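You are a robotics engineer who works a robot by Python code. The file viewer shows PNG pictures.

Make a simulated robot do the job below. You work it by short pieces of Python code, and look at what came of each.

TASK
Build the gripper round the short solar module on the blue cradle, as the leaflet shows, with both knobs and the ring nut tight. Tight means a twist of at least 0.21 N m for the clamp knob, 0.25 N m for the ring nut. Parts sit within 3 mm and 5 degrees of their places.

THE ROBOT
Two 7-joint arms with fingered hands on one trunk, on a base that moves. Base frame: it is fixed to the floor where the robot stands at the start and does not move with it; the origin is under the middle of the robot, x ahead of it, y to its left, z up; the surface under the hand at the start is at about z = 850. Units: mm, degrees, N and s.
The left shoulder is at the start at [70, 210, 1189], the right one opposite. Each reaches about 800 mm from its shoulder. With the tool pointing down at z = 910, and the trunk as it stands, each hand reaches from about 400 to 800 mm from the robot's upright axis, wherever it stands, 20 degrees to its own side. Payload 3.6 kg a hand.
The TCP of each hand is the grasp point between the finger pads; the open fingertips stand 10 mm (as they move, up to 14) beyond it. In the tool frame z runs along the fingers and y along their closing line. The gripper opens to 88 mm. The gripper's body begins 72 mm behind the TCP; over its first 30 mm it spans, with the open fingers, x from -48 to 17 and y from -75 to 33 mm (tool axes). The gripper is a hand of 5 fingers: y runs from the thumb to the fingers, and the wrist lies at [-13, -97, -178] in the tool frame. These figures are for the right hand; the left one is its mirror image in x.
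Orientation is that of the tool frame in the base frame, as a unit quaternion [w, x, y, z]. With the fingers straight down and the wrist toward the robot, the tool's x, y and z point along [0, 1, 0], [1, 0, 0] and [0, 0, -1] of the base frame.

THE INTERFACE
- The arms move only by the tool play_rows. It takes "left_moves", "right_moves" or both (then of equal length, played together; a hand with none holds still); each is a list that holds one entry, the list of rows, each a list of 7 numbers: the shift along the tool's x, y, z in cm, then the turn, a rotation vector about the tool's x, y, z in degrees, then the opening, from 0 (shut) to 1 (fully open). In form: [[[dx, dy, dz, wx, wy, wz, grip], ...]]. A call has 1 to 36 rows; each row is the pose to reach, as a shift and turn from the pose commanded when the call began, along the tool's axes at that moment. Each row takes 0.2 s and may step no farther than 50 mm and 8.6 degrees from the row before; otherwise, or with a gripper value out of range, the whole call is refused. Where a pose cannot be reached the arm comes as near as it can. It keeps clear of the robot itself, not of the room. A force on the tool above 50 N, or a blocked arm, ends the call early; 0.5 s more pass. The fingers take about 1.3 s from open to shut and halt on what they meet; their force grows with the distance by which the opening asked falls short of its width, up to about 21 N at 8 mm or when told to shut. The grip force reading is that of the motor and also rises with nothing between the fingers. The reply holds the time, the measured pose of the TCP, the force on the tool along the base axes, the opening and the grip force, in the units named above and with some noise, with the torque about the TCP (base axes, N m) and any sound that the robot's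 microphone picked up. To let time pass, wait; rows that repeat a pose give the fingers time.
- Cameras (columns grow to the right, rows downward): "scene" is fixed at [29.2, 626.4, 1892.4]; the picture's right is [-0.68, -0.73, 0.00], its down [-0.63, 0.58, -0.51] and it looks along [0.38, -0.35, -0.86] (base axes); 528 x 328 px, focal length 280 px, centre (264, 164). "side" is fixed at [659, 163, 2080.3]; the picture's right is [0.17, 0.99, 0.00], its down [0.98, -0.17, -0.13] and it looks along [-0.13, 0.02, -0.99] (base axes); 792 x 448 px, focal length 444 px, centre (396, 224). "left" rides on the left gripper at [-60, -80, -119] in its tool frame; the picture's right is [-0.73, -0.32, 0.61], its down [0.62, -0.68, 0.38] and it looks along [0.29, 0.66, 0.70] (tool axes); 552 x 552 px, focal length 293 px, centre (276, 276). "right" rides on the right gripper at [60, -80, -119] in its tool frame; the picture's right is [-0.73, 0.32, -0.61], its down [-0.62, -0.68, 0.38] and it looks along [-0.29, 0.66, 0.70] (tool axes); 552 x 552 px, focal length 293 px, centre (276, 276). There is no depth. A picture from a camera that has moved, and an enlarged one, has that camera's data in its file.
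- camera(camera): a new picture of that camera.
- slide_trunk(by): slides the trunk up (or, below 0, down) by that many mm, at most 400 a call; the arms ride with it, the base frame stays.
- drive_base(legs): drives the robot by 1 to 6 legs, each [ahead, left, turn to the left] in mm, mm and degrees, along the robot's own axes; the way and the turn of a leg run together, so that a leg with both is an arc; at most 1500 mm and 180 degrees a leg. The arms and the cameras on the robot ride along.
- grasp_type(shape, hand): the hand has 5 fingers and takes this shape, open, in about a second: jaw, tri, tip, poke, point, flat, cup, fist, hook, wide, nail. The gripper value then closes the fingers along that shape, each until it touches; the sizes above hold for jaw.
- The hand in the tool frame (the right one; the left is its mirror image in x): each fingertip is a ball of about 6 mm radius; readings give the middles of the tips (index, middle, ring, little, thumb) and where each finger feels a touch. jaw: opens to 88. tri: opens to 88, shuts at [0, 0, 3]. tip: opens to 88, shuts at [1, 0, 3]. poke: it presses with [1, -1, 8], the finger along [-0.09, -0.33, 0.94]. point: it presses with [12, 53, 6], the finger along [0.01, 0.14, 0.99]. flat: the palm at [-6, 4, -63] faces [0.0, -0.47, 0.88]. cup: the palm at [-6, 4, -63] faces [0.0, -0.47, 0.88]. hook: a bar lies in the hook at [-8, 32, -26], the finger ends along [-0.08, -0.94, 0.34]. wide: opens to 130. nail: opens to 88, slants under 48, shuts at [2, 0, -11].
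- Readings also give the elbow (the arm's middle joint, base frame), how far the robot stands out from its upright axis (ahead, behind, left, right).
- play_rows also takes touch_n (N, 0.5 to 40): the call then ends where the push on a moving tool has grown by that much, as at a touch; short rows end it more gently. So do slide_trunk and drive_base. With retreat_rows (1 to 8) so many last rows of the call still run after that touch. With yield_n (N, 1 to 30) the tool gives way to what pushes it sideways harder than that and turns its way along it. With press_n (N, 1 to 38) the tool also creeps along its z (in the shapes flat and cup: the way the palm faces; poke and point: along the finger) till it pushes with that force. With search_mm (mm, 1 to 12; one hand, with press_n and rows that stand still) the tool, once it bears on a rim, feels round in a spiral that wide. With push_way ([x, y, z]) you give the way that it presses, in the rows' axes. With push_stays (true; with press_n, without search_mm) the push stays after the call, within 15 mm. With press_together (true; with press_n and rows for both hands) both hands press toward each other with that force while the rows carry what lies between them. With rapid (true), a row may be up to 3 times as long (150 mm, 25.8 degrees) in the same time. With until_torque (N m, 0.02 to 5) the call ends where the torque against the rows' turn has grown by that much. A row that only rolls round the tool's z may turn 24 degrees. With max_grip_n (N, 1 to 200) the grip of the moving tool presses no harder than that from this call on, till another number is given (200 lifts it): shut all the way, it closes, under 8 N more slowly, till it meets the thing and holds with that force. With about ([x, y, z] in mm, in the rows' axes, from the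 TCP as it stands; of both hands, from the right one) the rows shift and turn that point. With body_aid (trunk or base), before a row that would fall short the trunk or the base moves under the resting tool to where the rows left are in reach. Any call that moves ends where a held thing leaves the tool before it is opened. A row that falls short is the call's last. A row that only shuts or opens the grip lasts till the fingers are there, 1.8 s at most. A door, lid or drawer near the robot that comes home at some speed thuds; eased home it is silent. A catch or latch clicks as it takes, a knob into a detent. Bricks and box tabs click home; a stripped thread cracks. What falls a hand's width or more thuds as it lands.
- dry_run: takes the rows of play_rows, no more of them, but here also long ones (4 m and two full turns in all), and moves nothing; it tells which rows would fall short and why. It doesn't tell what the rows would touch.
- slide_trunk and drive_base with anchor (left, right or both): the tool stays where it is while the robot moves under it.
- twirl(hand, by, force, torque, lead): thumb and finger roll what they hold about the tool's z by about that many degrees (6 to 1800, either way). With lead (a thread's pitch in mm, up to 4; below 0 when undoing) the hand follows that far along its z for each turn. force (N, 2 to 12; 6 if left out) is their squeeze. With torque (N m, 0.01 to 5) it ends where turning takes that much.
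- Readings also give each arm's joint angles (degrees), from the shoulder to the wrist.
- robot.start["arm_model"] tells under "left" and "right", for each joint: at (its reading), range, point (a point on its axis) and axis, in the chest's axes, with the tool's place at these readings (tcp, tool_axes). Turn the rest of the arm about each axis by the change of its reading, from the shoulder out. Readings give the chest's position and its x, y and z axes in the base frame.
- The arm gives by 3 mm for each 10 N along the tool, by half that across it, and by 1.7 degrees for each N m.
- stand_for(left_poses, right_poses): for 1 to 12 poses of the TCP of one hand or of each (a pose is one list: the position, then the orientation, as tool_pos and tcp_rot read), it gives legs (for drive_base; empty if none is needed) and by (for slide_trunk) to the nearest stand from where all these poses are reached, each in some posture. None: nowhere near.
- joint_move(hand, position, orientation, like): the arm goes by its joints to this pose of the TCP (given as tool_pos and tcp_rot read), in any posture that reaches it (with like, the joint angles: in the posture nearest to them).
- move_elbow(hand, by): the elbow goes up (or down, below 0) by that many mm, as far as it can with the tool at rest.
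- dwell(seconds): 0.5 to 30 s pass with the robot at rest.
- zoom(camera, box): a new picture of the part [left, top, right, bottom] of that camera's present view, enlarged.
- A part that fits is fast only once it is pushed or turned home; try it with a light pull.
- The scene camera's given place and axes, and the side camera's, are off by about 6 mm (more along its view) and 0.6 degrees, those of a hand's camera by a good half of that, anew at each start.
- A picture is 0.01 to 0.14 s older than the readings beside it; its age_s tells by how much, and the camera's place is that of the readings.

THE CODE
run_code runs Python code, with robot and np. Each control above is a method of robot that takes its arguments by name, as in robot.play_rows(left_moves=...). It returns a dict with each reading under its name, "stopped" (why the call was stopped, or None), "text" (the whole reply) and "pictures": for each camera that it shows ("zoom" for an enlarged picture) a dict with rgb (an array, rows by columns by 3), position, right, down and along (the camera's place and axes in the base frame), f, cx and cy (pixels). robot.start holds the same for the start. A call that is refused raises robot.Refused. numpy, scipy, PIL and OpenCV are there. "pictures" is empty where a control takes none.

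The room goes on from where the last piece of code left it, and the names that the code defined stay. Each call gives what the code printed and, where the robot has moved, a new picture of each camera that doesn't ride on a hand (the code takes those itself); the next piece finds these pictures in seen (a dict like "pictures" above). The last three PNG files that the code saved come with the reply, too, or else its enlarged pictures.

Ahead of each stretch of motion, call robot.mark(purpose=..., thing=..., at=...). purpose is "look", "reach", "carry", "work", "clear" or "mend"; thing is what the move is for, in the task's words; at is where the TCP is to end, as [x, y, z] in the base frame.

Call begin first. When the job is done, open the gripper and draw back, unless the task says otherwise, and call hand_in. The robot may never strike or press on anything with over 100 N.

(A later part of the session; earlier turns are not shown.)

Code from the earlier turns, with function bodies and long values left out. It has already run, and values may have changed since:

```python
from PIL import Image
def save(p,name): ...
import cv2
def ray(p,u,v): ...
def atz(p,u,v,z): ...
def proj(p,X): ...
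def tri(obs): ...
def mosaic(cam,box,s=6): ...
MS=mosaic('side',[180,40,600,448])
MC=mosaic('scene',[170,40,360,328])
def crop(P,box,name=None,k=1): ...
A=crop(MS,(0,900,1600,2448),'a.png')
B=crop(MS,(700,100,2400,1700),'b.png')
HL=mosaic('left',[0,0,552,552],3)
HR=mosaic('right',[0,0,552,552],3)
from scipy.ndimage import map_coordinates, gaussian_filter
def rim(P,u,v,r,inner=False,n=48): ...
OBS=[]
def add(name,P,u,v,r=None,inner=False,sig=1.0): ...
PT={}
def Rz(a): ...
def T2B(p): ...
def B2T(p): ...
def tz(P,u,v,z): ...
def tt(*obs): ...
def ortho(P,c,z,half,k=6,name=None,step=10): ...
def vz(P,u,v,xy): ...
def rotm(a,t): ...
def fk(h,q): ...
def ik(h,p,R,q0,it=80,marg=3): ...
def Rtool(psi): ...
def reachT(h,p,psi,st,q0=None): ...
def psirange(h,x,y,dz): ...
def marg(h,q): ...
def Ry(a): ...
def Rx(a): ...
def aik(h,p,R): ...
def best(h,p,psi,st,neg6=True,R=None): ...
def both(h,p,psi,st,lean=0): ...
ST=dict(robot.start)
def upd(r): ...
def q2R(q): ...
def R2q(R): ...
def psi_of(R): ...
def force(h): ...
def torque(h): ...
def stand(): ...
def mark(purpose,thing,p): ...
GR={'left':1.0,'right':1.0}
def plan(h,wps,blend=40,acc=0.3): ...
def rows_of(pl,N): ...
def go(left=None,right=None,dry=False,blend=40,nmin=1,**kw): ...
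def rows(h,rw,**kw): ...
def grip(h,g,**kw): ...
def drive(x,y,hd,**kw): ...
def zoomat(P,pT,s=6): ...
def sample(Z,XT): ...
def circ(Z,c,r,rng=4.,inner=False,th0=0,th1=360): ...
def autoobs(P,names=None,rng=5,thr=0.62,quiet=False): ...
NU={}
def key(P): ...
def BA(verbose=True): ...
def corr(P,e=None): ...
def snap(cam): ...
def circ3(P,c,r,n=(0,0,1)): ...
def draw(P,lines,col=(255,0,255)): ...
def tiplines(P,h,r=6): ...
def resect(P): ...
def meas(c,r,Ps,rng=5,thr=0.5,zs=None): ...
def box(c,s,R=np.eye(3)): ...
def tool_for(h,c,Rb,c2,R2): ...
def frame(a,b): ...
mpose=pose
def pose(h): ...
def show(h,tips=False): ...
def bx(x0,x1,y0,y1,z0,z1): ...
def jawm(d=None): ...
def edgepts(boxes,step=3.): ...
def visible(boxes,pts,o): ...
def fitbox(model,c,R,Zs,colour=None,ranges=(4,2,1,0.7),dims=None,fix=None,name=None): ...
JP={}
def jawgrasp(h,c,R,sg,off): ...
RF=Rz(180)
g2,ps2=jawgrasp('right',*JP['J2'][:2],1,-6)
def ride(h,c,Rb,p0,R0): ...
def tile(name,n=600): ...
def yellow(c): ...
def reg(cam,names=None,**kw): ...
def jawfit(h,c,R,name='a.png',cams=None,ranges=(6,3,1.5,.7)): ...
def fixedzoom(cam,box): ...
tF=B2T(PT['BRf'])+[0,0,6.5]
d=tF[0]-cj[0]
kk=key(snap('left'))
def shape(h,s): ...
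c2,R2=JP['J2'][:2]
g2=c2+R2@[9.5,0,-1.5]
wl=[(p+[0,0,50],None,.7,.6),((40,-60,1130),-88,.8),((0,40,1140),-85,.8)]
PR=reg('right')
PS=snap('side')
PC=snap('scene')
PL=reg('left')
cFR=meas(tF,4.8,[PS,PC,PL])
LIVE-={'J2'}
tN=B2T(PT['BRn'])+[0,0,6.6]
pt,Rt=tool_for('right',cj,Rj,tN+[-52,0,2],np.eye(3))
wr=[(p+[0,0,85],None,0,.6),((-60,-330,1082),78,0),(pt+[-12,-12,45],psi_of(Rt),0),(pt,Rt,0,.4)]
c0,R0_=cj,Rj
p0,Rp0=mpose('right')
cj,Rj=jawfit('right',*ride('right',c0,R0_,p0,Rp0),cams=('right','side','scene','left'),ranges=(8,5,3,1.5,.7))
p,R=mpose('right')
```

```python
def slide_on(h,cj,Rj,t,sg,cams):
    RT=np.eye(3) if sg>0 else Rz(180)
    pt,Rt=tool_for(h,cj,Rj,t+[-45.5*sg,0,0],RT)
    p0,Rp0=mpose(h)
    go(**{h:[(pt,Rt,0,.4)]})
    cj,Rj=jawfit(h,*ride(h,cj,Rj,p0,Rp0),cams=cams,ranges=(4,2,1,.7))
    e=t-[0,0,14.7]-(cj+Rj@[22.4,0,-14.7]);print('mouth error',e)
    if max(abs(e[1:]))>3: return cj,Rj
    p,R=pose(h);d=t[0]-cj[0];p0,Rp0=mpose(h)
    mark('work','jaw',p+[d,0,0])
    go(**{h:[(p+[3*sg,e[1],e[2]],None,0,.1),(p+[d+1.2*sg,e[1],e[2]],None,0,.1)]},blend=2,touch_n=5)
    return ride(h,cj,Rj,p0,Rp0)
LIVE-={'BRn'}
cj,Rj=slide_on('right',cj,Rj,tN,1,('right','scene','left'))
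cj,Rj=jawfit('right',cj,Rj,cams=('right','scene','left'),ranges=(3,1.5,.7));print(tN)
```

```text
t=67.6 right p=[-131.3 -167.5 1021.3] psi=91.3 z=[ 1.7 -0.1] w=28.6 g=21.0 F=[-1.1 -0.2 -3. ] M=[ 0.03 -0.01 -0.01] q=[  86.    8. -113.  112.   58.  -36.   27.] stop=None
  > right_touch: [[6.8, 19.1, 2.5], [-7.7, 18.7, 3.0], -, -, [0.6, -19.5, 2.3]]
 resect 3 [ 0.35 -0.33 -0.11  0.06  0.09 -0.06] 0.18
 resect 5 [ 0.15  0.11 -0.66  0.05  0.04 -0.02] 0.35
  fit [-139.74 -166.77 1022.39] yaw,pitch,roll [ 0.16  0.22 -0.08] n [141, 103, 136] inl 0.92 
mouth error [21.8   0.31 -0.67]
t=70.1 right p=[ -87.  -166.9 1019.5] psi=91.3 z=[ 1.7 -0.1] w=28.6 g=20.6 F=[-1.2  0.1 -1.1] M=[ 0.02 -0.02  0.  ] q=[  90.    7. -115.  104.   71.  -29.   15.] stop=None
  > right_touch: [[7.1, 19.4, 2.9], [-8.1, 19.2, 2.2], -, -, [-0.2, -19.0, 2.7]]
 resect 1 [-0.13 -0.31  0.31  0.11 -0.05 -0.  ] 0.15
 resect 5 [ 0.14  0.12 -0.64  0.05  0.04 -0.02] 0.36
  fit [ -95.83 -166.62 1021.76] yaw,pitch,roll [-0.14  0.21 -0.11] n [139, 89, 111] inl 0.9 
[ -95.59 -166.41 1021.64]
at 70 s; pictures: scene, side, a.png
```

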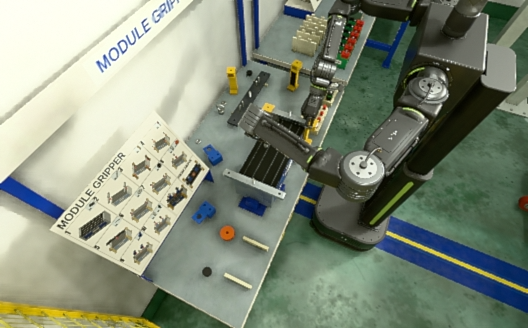

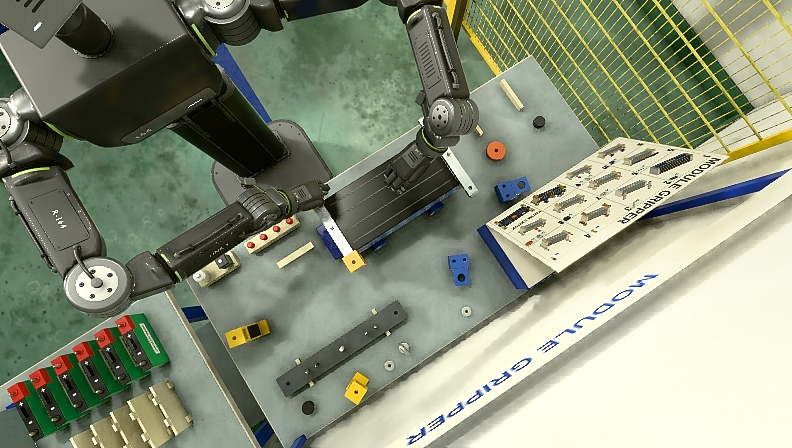

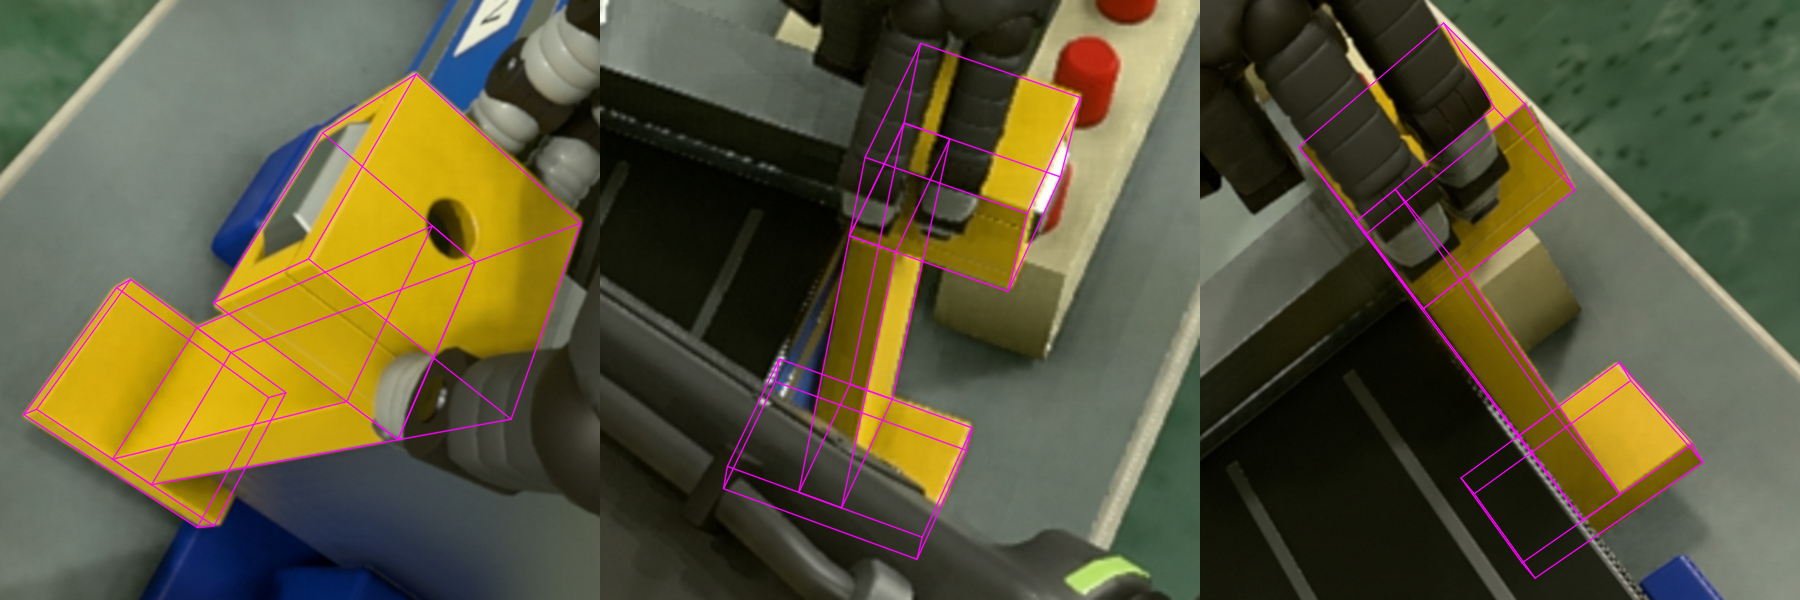

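```python
c3,R3=JP['J3'][0],Rz(77.5)
g3=c3+R3@[11.5,0,-1.0];ps3=-12.5
p,R=pose('right')
mark('clear','jaw',p+[0,0,40])
grip('right',.6)
mark('reach','jaw',g3)
wr=[(p+[0,0,45],None,.64,.6),((60,-440,1065),5,.66),(g3+[0,0,32],ps3,.66),(g3,ps3,.6,.3)]
go(right=wr,dry=True,blend=[20,60,20])
go(right=wr,blend=[20,60,20])
PR=reg('right');p,R=mpose('right');print((c3-p)@R,ST['right_fingertips'])
PS=snap('side');PC=snap('scene');PL=reg('left')
cNR=meas(tN,4.8,[PS,PC,PL]);cFR=meas(cFR,4.8,[PS,PC])
save(draw(crop(zoomat(PR,p,2.5),(0,0,552,552),None,1.5),tiplines(PR,'right')),'b.png')
```

```text
t=71.7 right p=[ -86.7 -167.9 1018.9] psi=91.3 z=[ 1.7 -0.2] w=54.0 g=0.1 F=[ 0.3 -0.5 -0.9] M=[ 0.    0.01 -0.02] q=[  90.    7. -115.  104.   71.  -29.   15.] stop=None
  tips [[6.8, 32.3, 3.4], [-6.8, 31.6, 4.0], [-20.4, -6.3, -47.3], [-31.3, -7.1, -52.1], [-0.5, -33.6, 3.3]]
  > right_mean force: [-0.53, 0.14, 0.01]
19 rows: every row is in reach
right fingertips at the last pose, as now bent (base frame): [[753.0, -210.0, 991.0], [755.0, -223.0, 991.0], [720.0, -244.0, 1042.0], [721.0, -254.0, 1047.0], [690.0, -228.0, 992.0]]
t=76.0 right p=[  99.5 -490.2  993.3] psi=-12.4 z=[-0.  -0.2] w=54.0 g=0.1 F=[ 0.5  0.5 -0.5] M=[ 0.    0.01 -0.01] q=[  79.   44. -107.  104.   35.  -65.   93.] stop=None
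right J3(1.2,-0.9 r4.7 q0.67) SpR(1.5,-0.6 r4.7 q1.00) W1(1.8,0.3 r4.4 q0.86)
 resect 3 [-0.64  0.52 -0.02 -0.05 -0.04  0.01] 0.22
[-12.09  -0.67  -2.07] [[6.8, 32.3, 3.4], [-7.3, 32.9, 4.3], [-21.4, -5.6, -45.4], [-31.3, -7.1, -52.1], [-0.5, -33.6, 3.3]]
left B1a(0.5,-0.3 r4.4 q1.00) B1b(0.5,-0.3 r4.4 q1.00) B1c(0.9,-0.1 r11.1 q0.74) J3(0.8,0.8 r4.4 q0.83) W2(1.0,-0.1 r4.3 q0.89)
 resect 5 [ 0.16  0.1  -0.58  0.05  0.05 -0.01] 0.36
  meas [ -95.65 -166.92 1021.93]  side:(-95.8,-166.9) r4.7 q0.97 scene:(-95.5,-167.2) r4.3 q0.79 left:(-95.7,-166.6) r4.7 q0.94
  meas [  99.88 -165.25 1022.41]  side:(99.8,-165.3) r4.7 q1.00 scene:(100.0,-165.2) r4.3 q0.81
at 76 s; pictures: scene, side, b.png
```

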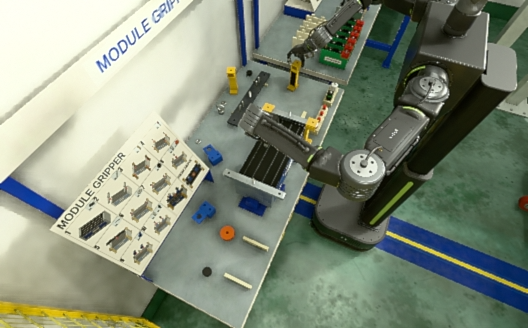

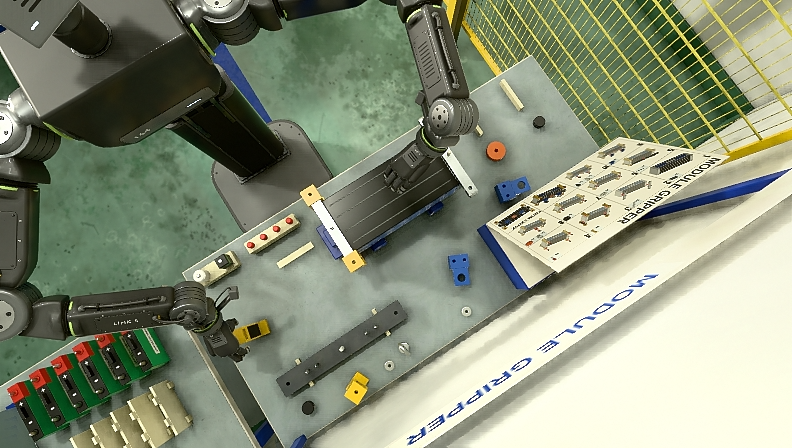

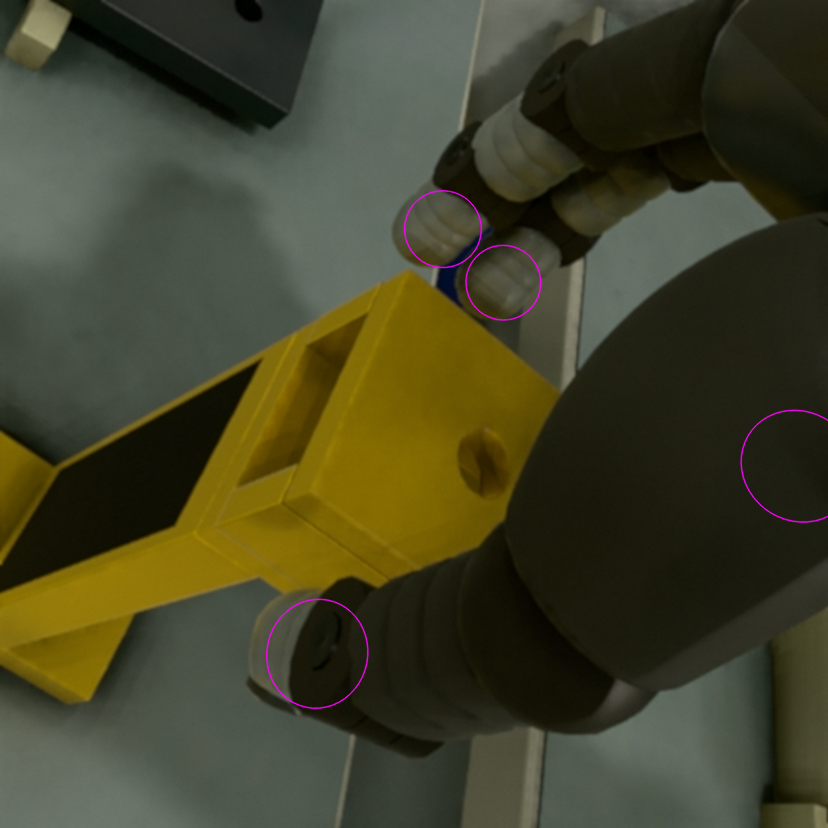

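```python
rows('right',[[-0.15,0,-0.05,0,0,0,.55],[-0.15,0,-0.05,0,0,0,0]]);LIVE-={'J3'}
cj,Rj=jawfit('right',c3,R3,cams=('right','side','scene'),ranges=(3,1.5,.7),name='b.png')
tFL=B2T(PT['BLf'])+[0,0,6.6]
p,R=pose('right');p0,Rp0=mpose('right')
if np.linalg.norm(cj-c3)<3 and ST['right_width']>25:
    mark('carry','jaw',tFL+[-11,0,-2])
    wr=[(p+[0,0,50],None,0,.6),((100,-400,1080),35,0)]
    go(right=wr,blend=[25])
    drive(-345,0,0);show('right');show('left')
    cj,Rj=jawfit('right',*ride('right',cj,Rj,p0,Rp0),cams=('right','side','scene','left'),ranges=(8,5,3,1.5,.7))
```

```text
t=78.0 right p=[  99.5 -490.7  994.6] psi=-12.4 z=[0. 0.] w=28.7 g=20.7 F=[ 0.3 -0.  -0.1] M=[-0.05 -0.02  0.  ] q=[  79.   44. -107.  104.   35.  -65.   93.] stop=None
  tips [[7.5, 20.2, 2.7], [-6.4, 20.7, 2.9], [-21.2, -6.2, -51.7], [-30.1, -7.2, -54.9], [0.0, -24.1, 3.6]]
  > right_touch: [[7.8, 16.8, 2.9], [-5.5, 16.6, 3.0], -, -, [-0.3, -21.8, 1.0]]
 resect 2 [-0.2   0.52  0.12 -0.1  -0.02 -0.  ] 0.22
  fit [  95.14 -501.14  996.  ] yaw,pitch,roll [77.9  -0.32 -0.32] n [126, 97, 141] inl 0.89 
t=80.7 right p=[ 100.2 -401.7 1080.7] psi=35.0 z=[-0.1  0.1] w=28.3 g=21.3 F=[-0.1 -0.5 -3.1] M=[ 0.02  0.02 -0.03] q=[  92.   42. -108.  104.   64.  -43.   41.] stop=None
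  > right_touch: [[7.5, 17.6, 3.7], [-8.2, 16.9, 2.7], -, -, [-0.4, -20.8, 3.1]]
stand [-342.1   -3.7   -0.2 1339. ] None
t=83.0 right p=[ 206.1 -105.4 1080.5] psi=34.4 z=[0.1 0.1] w=27.6 g=21.6 F=[-0.3 -0.3 -2.4] M=[0.   0.01 0.  ] q=[  92.   42. -108.  104.   63.  -43.   41.] stop=None
  > right_touch: [[5.8, 16.8, 4.1], [-6.2, 17.4, 3.2], -, -, [-0.1, -21.0, 2.7]]
t=83.0 left p=[ 109.9  334.2 1141.3] psi=-85.7 z=[0.  0.2] w=70.2 g=0.0 F=[ 0.2 -0.5  0.9] M=[-0.03 -0.01 -0.01] q=[ 88.  78. -92.  96. 124. -74. -74.] stop=None
 resect 7 [-0.15 -0.33 -0.34  0.04  0.03  0.08] 0.22
 resect 8 [ 0.13  0.95 -1.65 -0.01 -0.09  0.03] 0.4
  fit [ 209.73 -114.93 1080.59] yaw,pitch,roll [125.05   2.31  -0.99] n [130, 15, 151, 147] inl 0.95
at 83 s; pictures: scene, side, b.png, a.png
```

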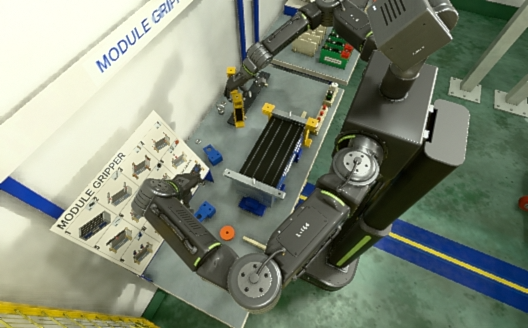

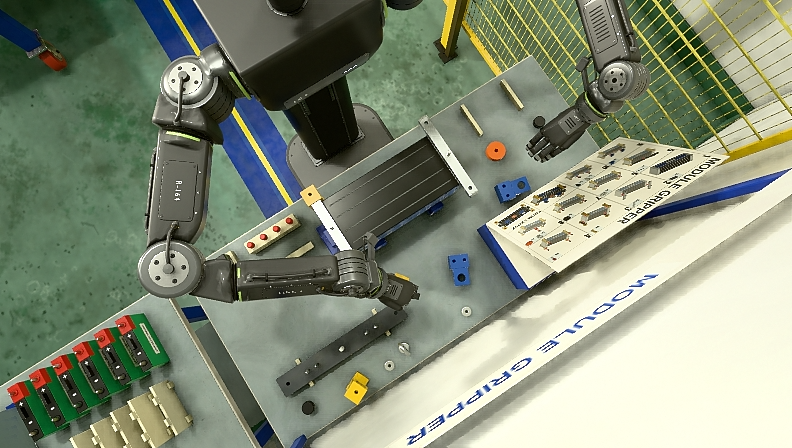

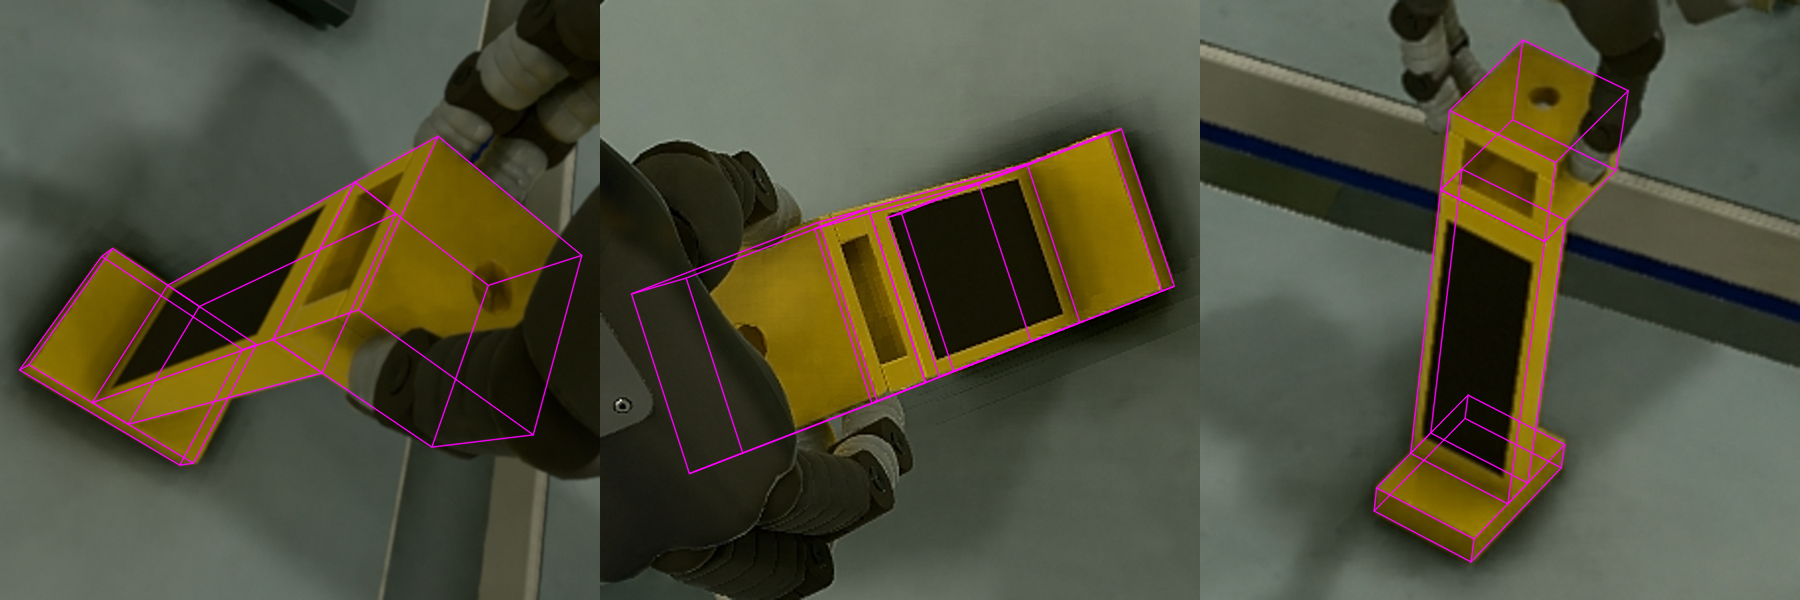

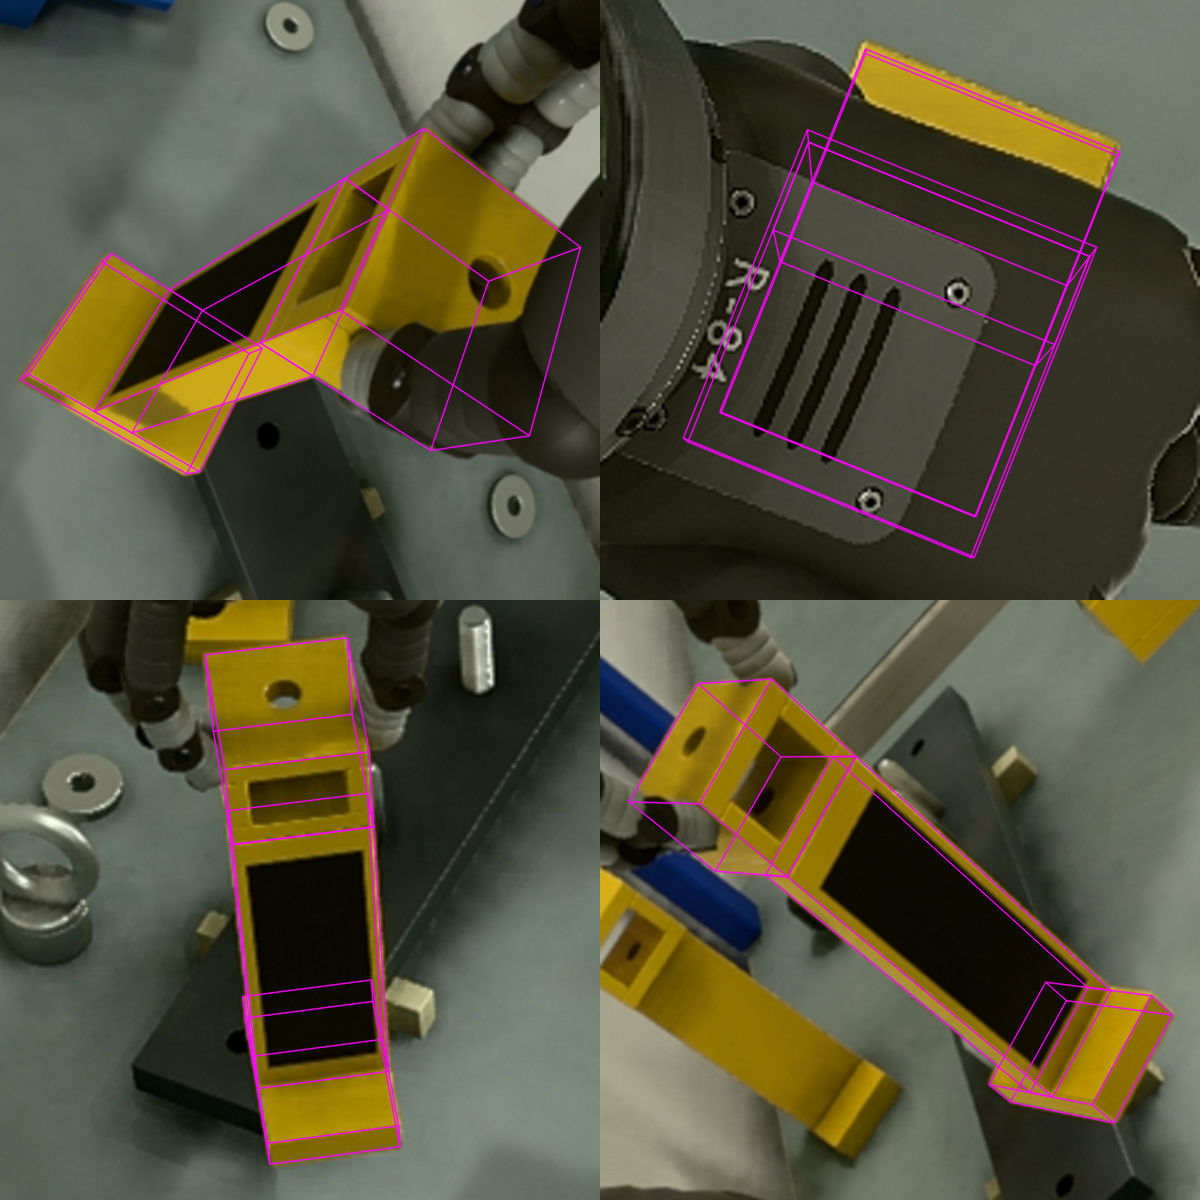

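```python
print('leaflet stand',tt((B,1081,1040),(MC,265,857)),tt((B,1137,1003),(MC,236,773)),'side stop',tz(B,800,950,905),tz(B,882,900,905))
PS=snap('side');PC=snap('scene');PL=reg('left')
tFL=meas(B2T(PT['BLf']),4.8,[PS,PC,PL])+[0,0,6.6]
pt,Rt=tool_for('right',cj,Rj,tFL+[52,0,1],Rz(180));print(pt,psi_of(Rt))
wr=[((162,50,1075),75,0),(pt+[4,-25,14],Rt,0,.7),(pt,Rt,0,.4)]
go(right=wr,dry=True,blend=[60,20])
```

```text
leaflet stand (array([196.03, 162.2 , 845.56]), array([0.4, 0.3])) (array([195.19, 164.18, 966.51]), array([1.1, 0.7])) side stop [ 94.41  66.8  905.  ] [ 95.5  110.06 905.  ]
  meas [ 101.18  170.14 1015.03]  side:(101.2,170.1) r4.8 q1.00 scene:(101.3,170.2) r4.2 q0.83 left:(101.1,170.1) r4.6 q1.00
[ 141.71  174.03 1022.66] 89.31566236828232
12 rows: every row is in reach
right fingertips at the last pose, as now bent (base frame): [[490.0, 423.0, 1019.0], [501.0, 427.0, 1019.0], [526.0, 413.0, 1077.0], [535.0, 416.0, 1080.0], [512.0, 383.0, 1020.0]]
at 83 s; pictures: scene, side, 914_zoom.png, 915_zoom.png, 916_zoom.png
```

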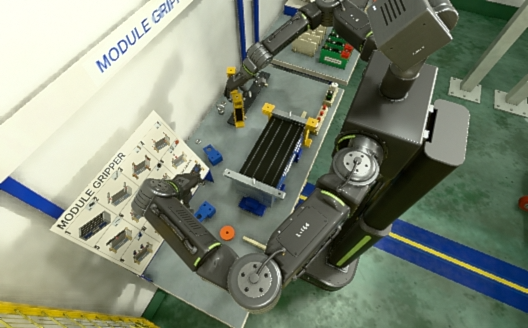

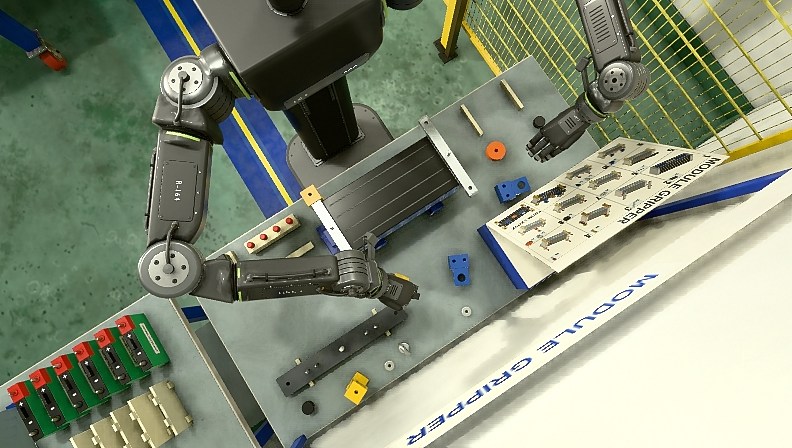

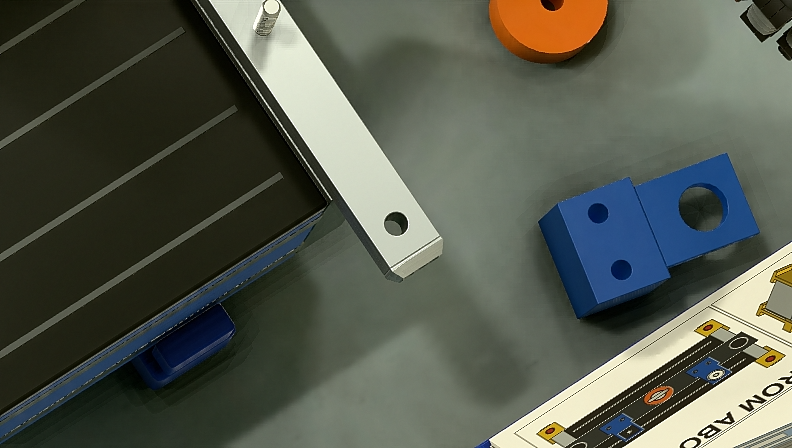

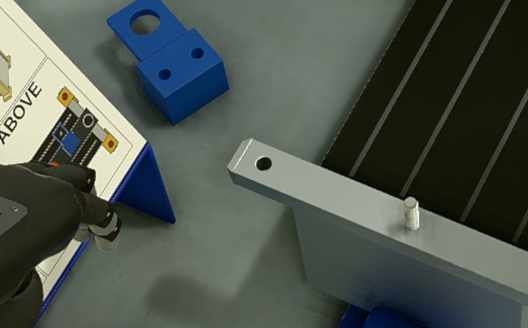

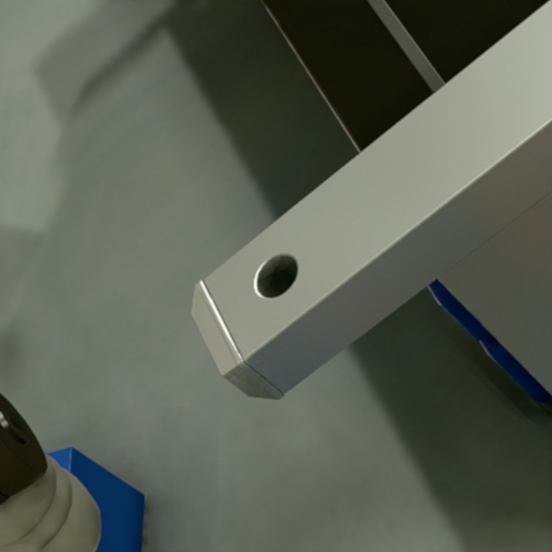

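```python
pt=pt-(pose('right')[0]-mpose('right')[0])*[1,1,0];print(pt)
wr=[((162,50,1075),75,0),(pt+[4,-25,14],Rt,0,.7),(pt,Rt,0,.4)]
p0,Rp0=mpose('right')
go(right=wr,blend=[60,20])
cams=('right','scene','left')
cj,Rj=jawfit('right',*ride('right',cj,Rj,p0,Rp0),cams=cams,ranges=(6,3,1.5,.7),name='b.png')
p,R=mpose('right');print('in hand',(cj-p)@R)
LIVE-={'BLf'}
if np.linalg.norm(cj-tFL-[52,0,1])<5:
    cj,Rj=slide_on('right',cj,Rj,tFL,-1,cams)
    cj,Rj=jawfit('right',cj,Rj,cams=cams,ranges=(3,1.5,.7));print(tFL)
```

```text
[ 141.52  171.95 1022.66]
t=86.3 right p=[ 141.4  173.1 1023. ] psi=89.5 z=[-2.1 -1. ] w=27.1 g=21.0 F=[-0.2 -0.1 -3.1] M=[ 0.01 -0.03  0.06] q=[ 77.  -2. -98.  64. 100. -46. -30.] stop=None
  > right_touch: [[6.9, 17.6, 4.4], [-4.7, 16.8, 2.1], -, -, [-0.2, -21.0, 3.5]]
 resect 5 [ 0.3  -0.14  0.72 -0.01  0.04  0.01] 0.46
 resect 6 [-0.42  0.24 -0.13 -0.08 -0.06 -0.05] 0.18
  fit [ 151.17  171.81 1021.36] yaw,pitch,roll [-178.83    0.05    0.04] n [122, 125, 134] inl 0.87 
in hand [-9.85 -1.19  1.31]
t=87.2 right p=[ 137.5  169.3 1023. ] psi=88.4 z=[-2.4 -1.1] w=27.1 g=20.8 F=[ 0.5  0.5 -2.7] M=[ 0.03 -0.02  0.  ] q=[ 76.  -1. -96.  67.  96. -47. -26.] stop=None
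  > right_touch: [[7.8, 16.8, 3.4], [-5.1, 16.9, 2.8], -, -, [1.1, -21.1, 2.6]]
 resect 4 [ 0.39 -0.54  0.45  0.07  0.09  0.02] 0.35
 resect 5 [-0.4   0.21 -0.11 -0.07 -0.06 -0.04] 0.16
  fit [ 146.68  169.05 1022.72] yaw,pitch,roll [179.46   0.23   0.27] n [119, 125, 132] inl 0.87 
mouth error [-23.16   0.95  -1.01]
t=89.8 right p=[  90.2  171.7 1023.1] psi=88.4 z=[-2.4 -1.1] w=27.0 g=20.6 F=[ 0.5  0.3 -2.6] M=[-0.01  0.    0.03] q=[ 77.   2. -99.  80.  88. -44. -13.] stop=None
  > right_touch: [[8.1, 16.6, 3.6], [-8.5, 17.1, 2.5], -, -, [0.1, -20.7, 3.4]]
 resect 1 [ 0.52 -0.36  0.06  0.06  0.1   0.03] 0.31
 resect 5 [-0.37  0.25 -0.05 -0.08 -0.06 -0.04] 0.16
  fit [ 100.56  170.2  1021.91] yaw,pitch,roll [179.36   0.32   0.11] n [43, 94, 106] inl 0.86 
[ 101.18  170.14 1021.63]
at 90 s; pictures: scene, side, b.png, a.png
```

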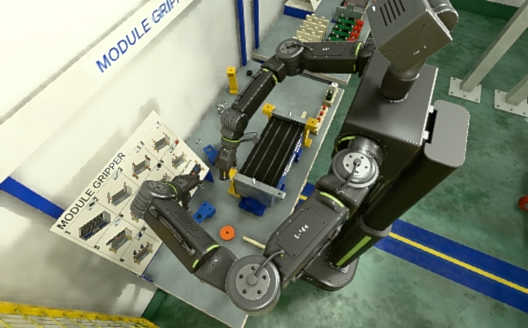

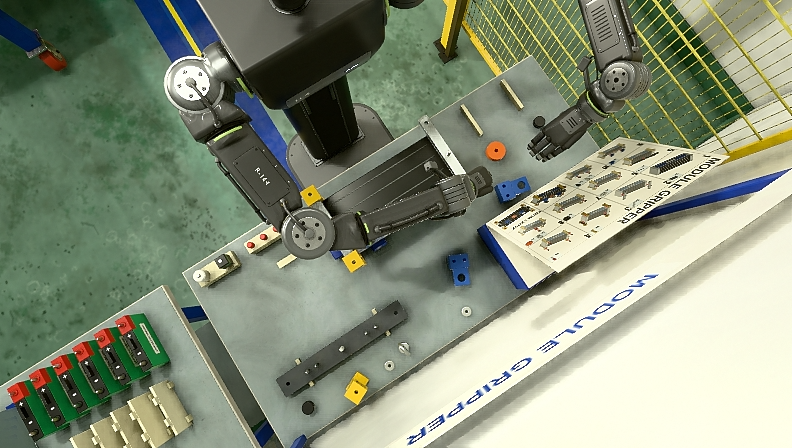

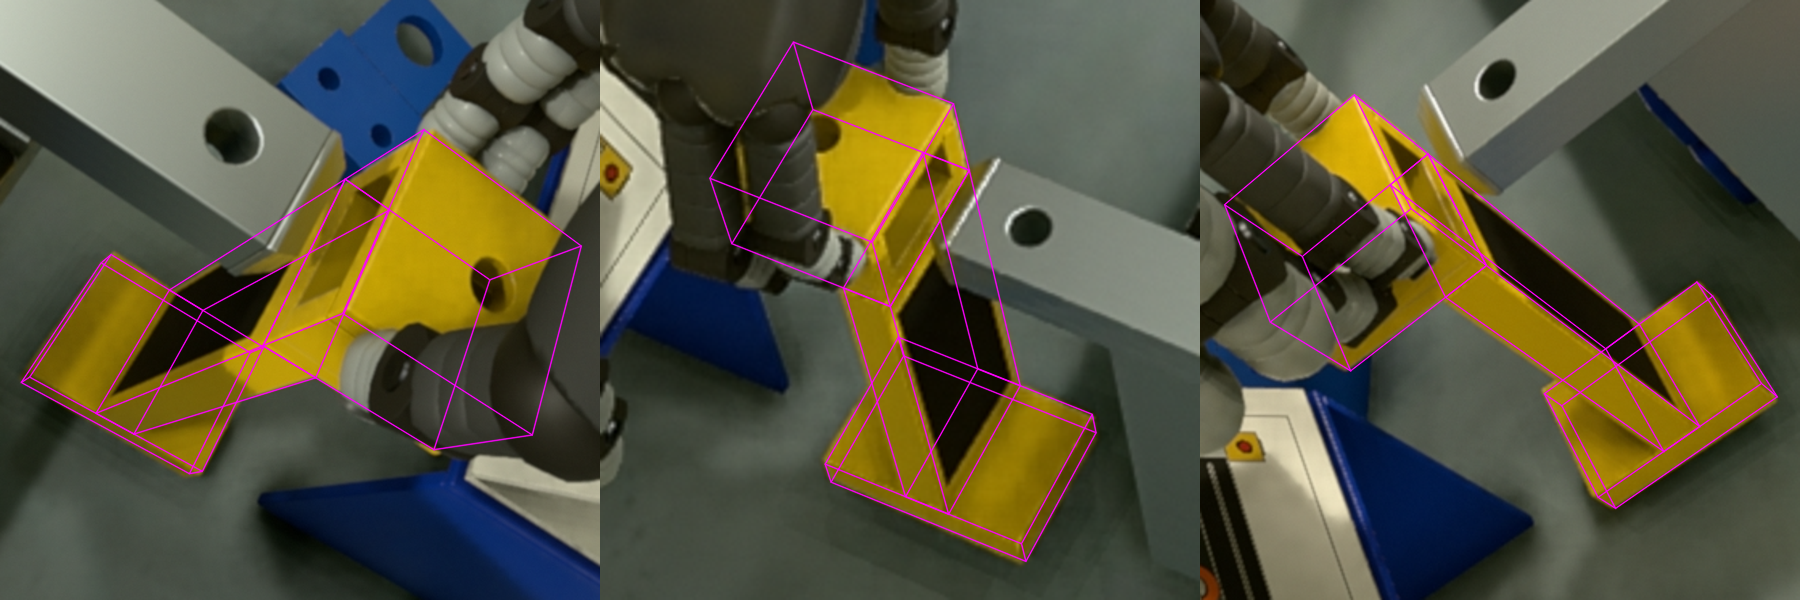

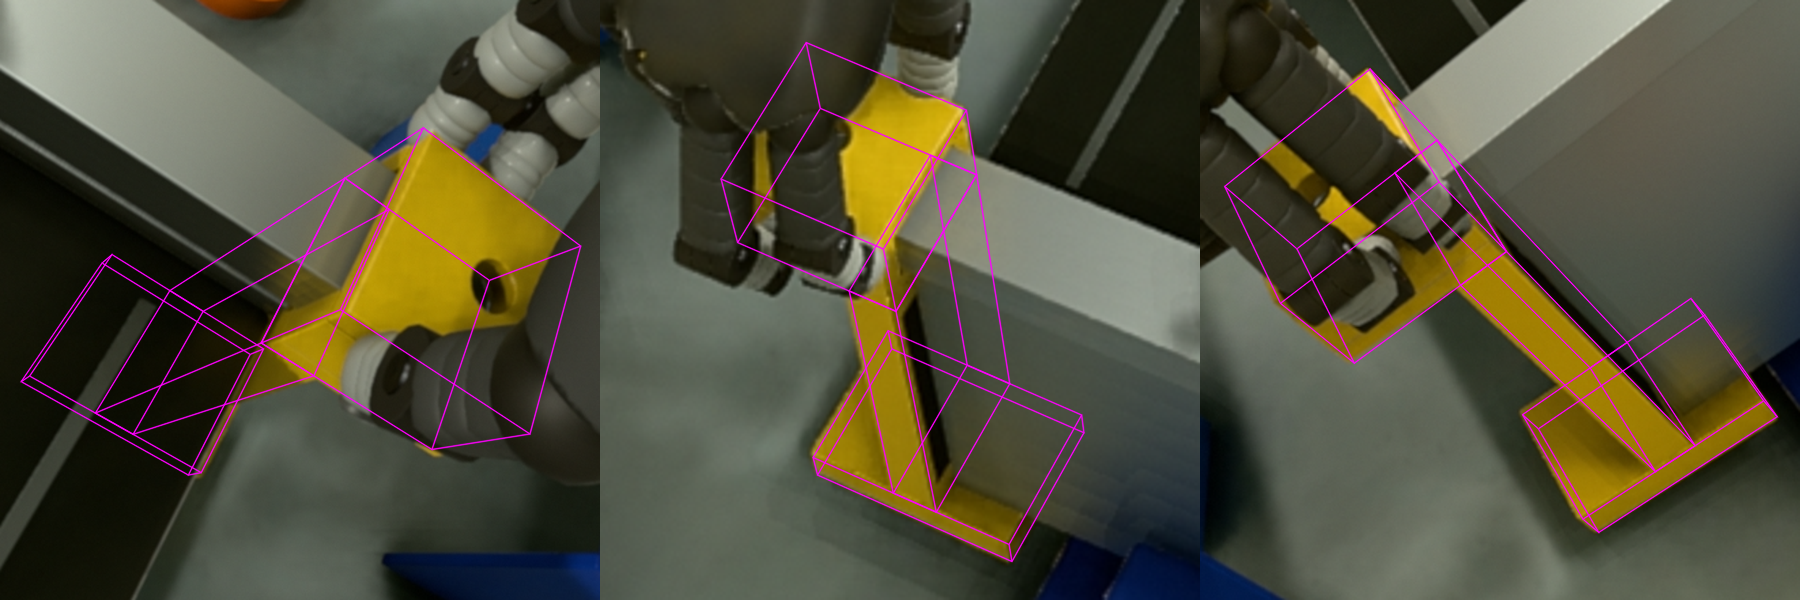

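```python
print('wall/floor',tz(A,425,1430,0),tz(A,515,1368,0),'table back edge',tz(A,1599,927,850),tz(A,800,1465,850))
print('post',tt((HL,1285,295),(HR,648,588),(MC,447,159)))
print('sign',tt((HR,1447,104),(HR,1447,104),(PR,0,0)) if False else '')
c4,R4=JP['J4'][:2]
g4=c4+R4@[9,0,-6];ps4=23.7
p,R=pose('right')
wr=[(p+[0,0,45],None,.62,.6),((200,-130,1085),50,.6),(g4+[-12,4,50],ps4,.6),(g4+[0,0,28],ps4,.6,.5)]
go(right=wr,dry=True,blend=[20,80,15])
go(right=wr+[(g4,ps4,.58,.3)],dry=True,blend=[20,80,15,5])
print(best('right',g4,ps4,stand()))
PR=snap('right');save(crop(PR,(0,0,552,552),None,1.5),'a.png')
```

```text
wall/floor [ 386.95 -997.57    0.  ] [ 385.56 -919.14    0.  ] table back edge [408.7  -82.72 850.  ] [ 408.88 -504.33  850.  ]
post (array([ 400.98, -530.66,  845.56]), array([1.1, 0.7, 0.4]))
sign 
18 rows: every row is in reach
right fingertips at the last pose, as now bent (base frame): [[911.0, 46.0, 1014.0], [923.0, 35.0, 1014.0], [916.0, 9.0, 1072.0], [923.0, 2.0, 1076.0], [886.0, 8.0, 1014.0]]
20 rows: every row is in reach
right fingertips at the last pose, as now bent (base frame): [[911.0, 46.0, 986.0], [923.0, 35.0, 986.0], [916.0, 9.0, 1044.0], [923.0, 2.0, 1048.0], [886.0, 8.0, 986.0]]
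(np.float64(-4.717890031132015), array([0., 0., 0., 0., 0., 0., 0.]))
at 90 s; pictures: scene, side, a.png
```

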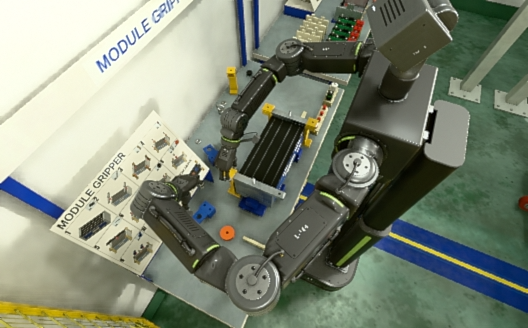

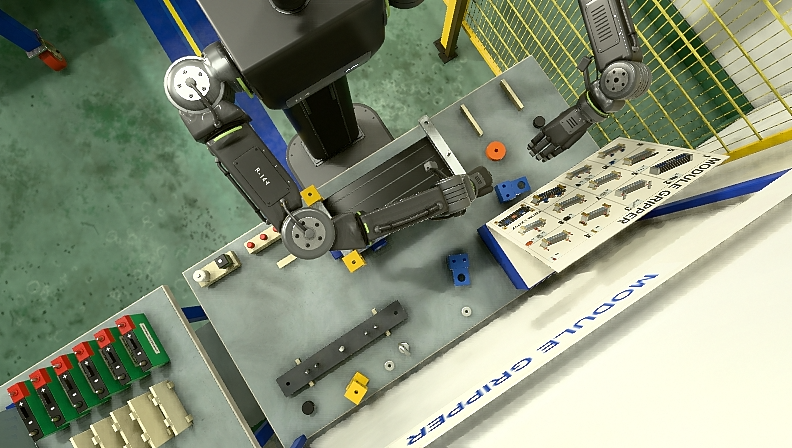

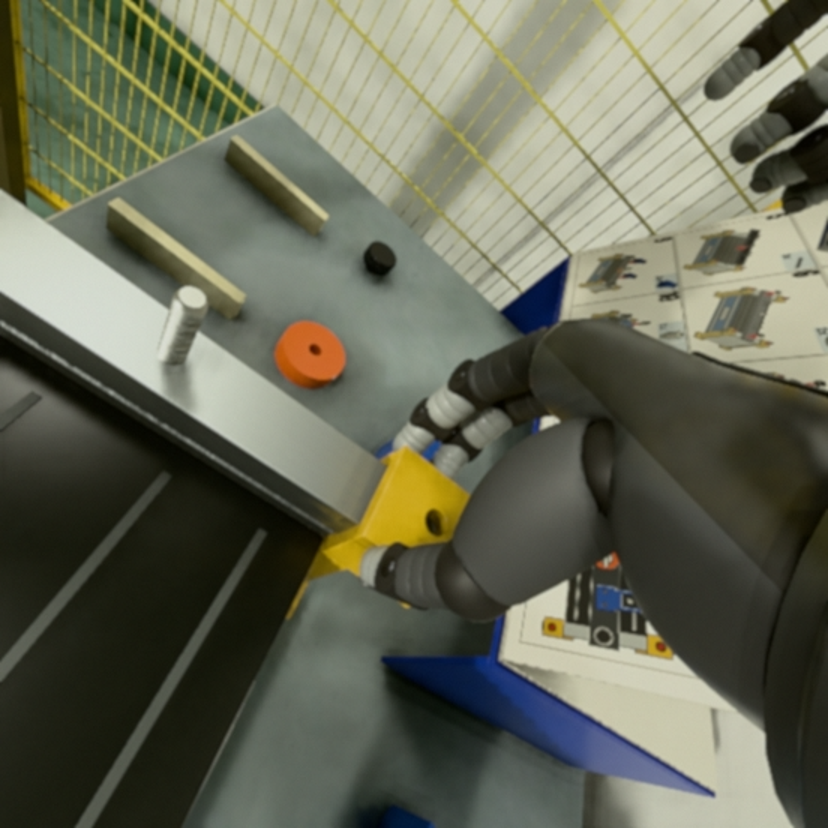

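```python
ys=np.arange(-60,-460,-1.);zs=np.arange(1100,860,-1.);Yg,Zg=np.meshgrid(ys,zs)
def wallimg(P,x):
    uv=proj(corr(P),T2B(np.stack([np.full_like(Yg,x),Yg,Zg],-1))).astype(np.float32)
    return cv2.remap(np.asarray(P['rgb']),uv[...,0],uv[...,1],cv2.INTER_LINEAR)
Image.fromarray(np.vstack([np.hstack([wallimg(P,x) for P in(HL,HR,MS,MC)]) for x in(410,430,450,470)])).save('a.png')
for x in range(405,490,5):
    f=[]
    for P in(HL,HR):
        im=wallimg(P,x).astype(float);m=~cv2.dilate((yellow(im)|(im.mean(-1)<90)).astype(np.uint8),np.ones((15,15))).astype(bool)
        g=im.mean(-1);w=m*1.;bl=lambda s:gaussian_filter(g*w,s)/(gaussian_filter(w,s)+1e-6);f.append((bl(2)-bl(10),m))
    m=f[0][1]&f[1][1];print(x,round(np.corrcoef(f[0][0][m],f[1][0][m])[0,1],2),end=' | ')
```

```text
405 0.28 | 410 0.32 | 415 0.52 | 420 0.63 | 425 0.8 | 430 0.82 | 435 0.72 | 440 0.53 | 445 0.42 | 450 0.28 | 455 0.14 | 460 0.08 | 465 0.09 | 470 0.1 | 475 0.1 | 480 0.06 | 485 0.02 |
at 90 s; pictures: a.png
```

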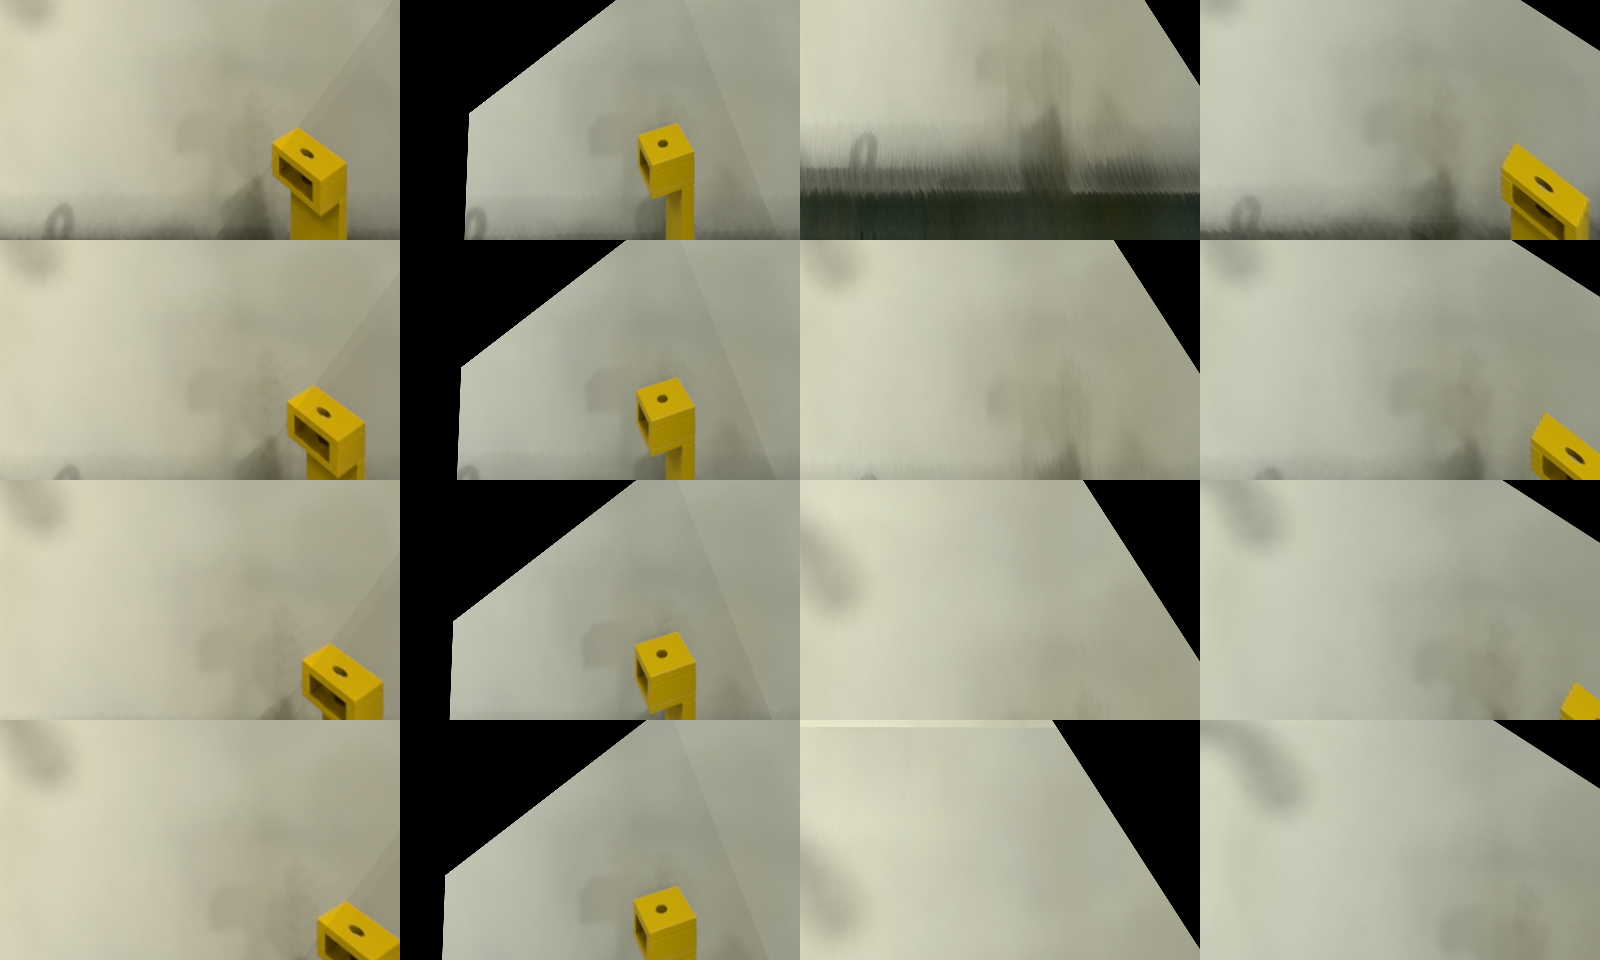

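```python
mark('clear','jaw',p+[0,0,40])
grip('right',.6)
mark('reach','jaw',g4)
go(right=wr,blend=[20,80,15]);print(stand())
PR=reg('right');p,R=mpose('right');print((c4-p)@R,ST['right_fingertips'],pose('right')[0])
PS=snap('side');PC=snap('scene');PL=reg('left')
cFL=meas(tFL,4.8,[PS,PC,PL])
save(draw(crop(zoomat(PR,p,2),(0,0,552,552),None,1.5),tiplines(PR,'right')),'b.png');save(zoomat(PS,p,5),'a.png')
```

```text
t=91.6 right p=[  91.5  172.1 1022.5] psi=88.4 z=[-2.4 -1.1] w=52.7 g=0.0 F=[0.8 0.8 0.6] M=[-0.04  0.01  0.  ] q=[ 77.   2. -99.  80.  88. -44. -13.] stop=None
  tips [[7.0, 31.6, 4.1], [-7.7, 31.3, 3.0], [-21.4, -5.6, -46.8], [-29.6, -7.4, -51.5], [-0.5, -32.9, 3.5]]
  > right_mean force: [0.11, 0.05, -0.8]
t=96.6 right p=[ 360.6 -331.8 1016.5] psi=23.9 z=[-0.1 -0.1] w=53.6 g=0.0 F=[-0.4  0.3 -0.9] M=[ 0.01 -0.    0.  ] q=[ 74.  32. -85.  34. 106. -44. -33.] stop=None
(np.float64(-342.073537502963), np.float64(-3.744747337926866), np.float64(-0.22273328457129438), 1339.4)
right J4(0.1,-0.6 r4.8 q0.97) W1(-0.3,-0.5 r4.4 q1.00)
 resect 2 [-0.31 -0.3   0.23  0.03  0.02  0.02] 0.29
[ 7.7   1.32 21.35] [[7.5, 33.6, 4.7], [-7.1, 32.0, 3.1], [-21.4, -5.6, -46.8], [-30.7, -6.3, -51.7], [-0.5, -32.9, 3.5]] [ 362.21 -332.74 1017.56]
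left B2a(-0.3,-1.2 r4.5 q1.00) B2b(-0.5,-1.2 r4.5 q1.00) B2c(-0.3,-1.3 r11.1 q0.83) BLn(0.5,-0.7 r4.8 q1.00) Spacer(-0.1,-1.4 r5.4 q1.00)
 resect 5 [-0.25  0.32 -1.29 -0.05  0.04  0.06] 0.35
  meas [ 101.16  170.06 1021.99]  side:(101.1,170.1) r4.7 q1.00 scene:(101.3,170.0) r4.4 q0.92 left:(101.0,170.2) r4.6 q0.99
at 97 s; pictures: scene, side, b.png, a.png
```

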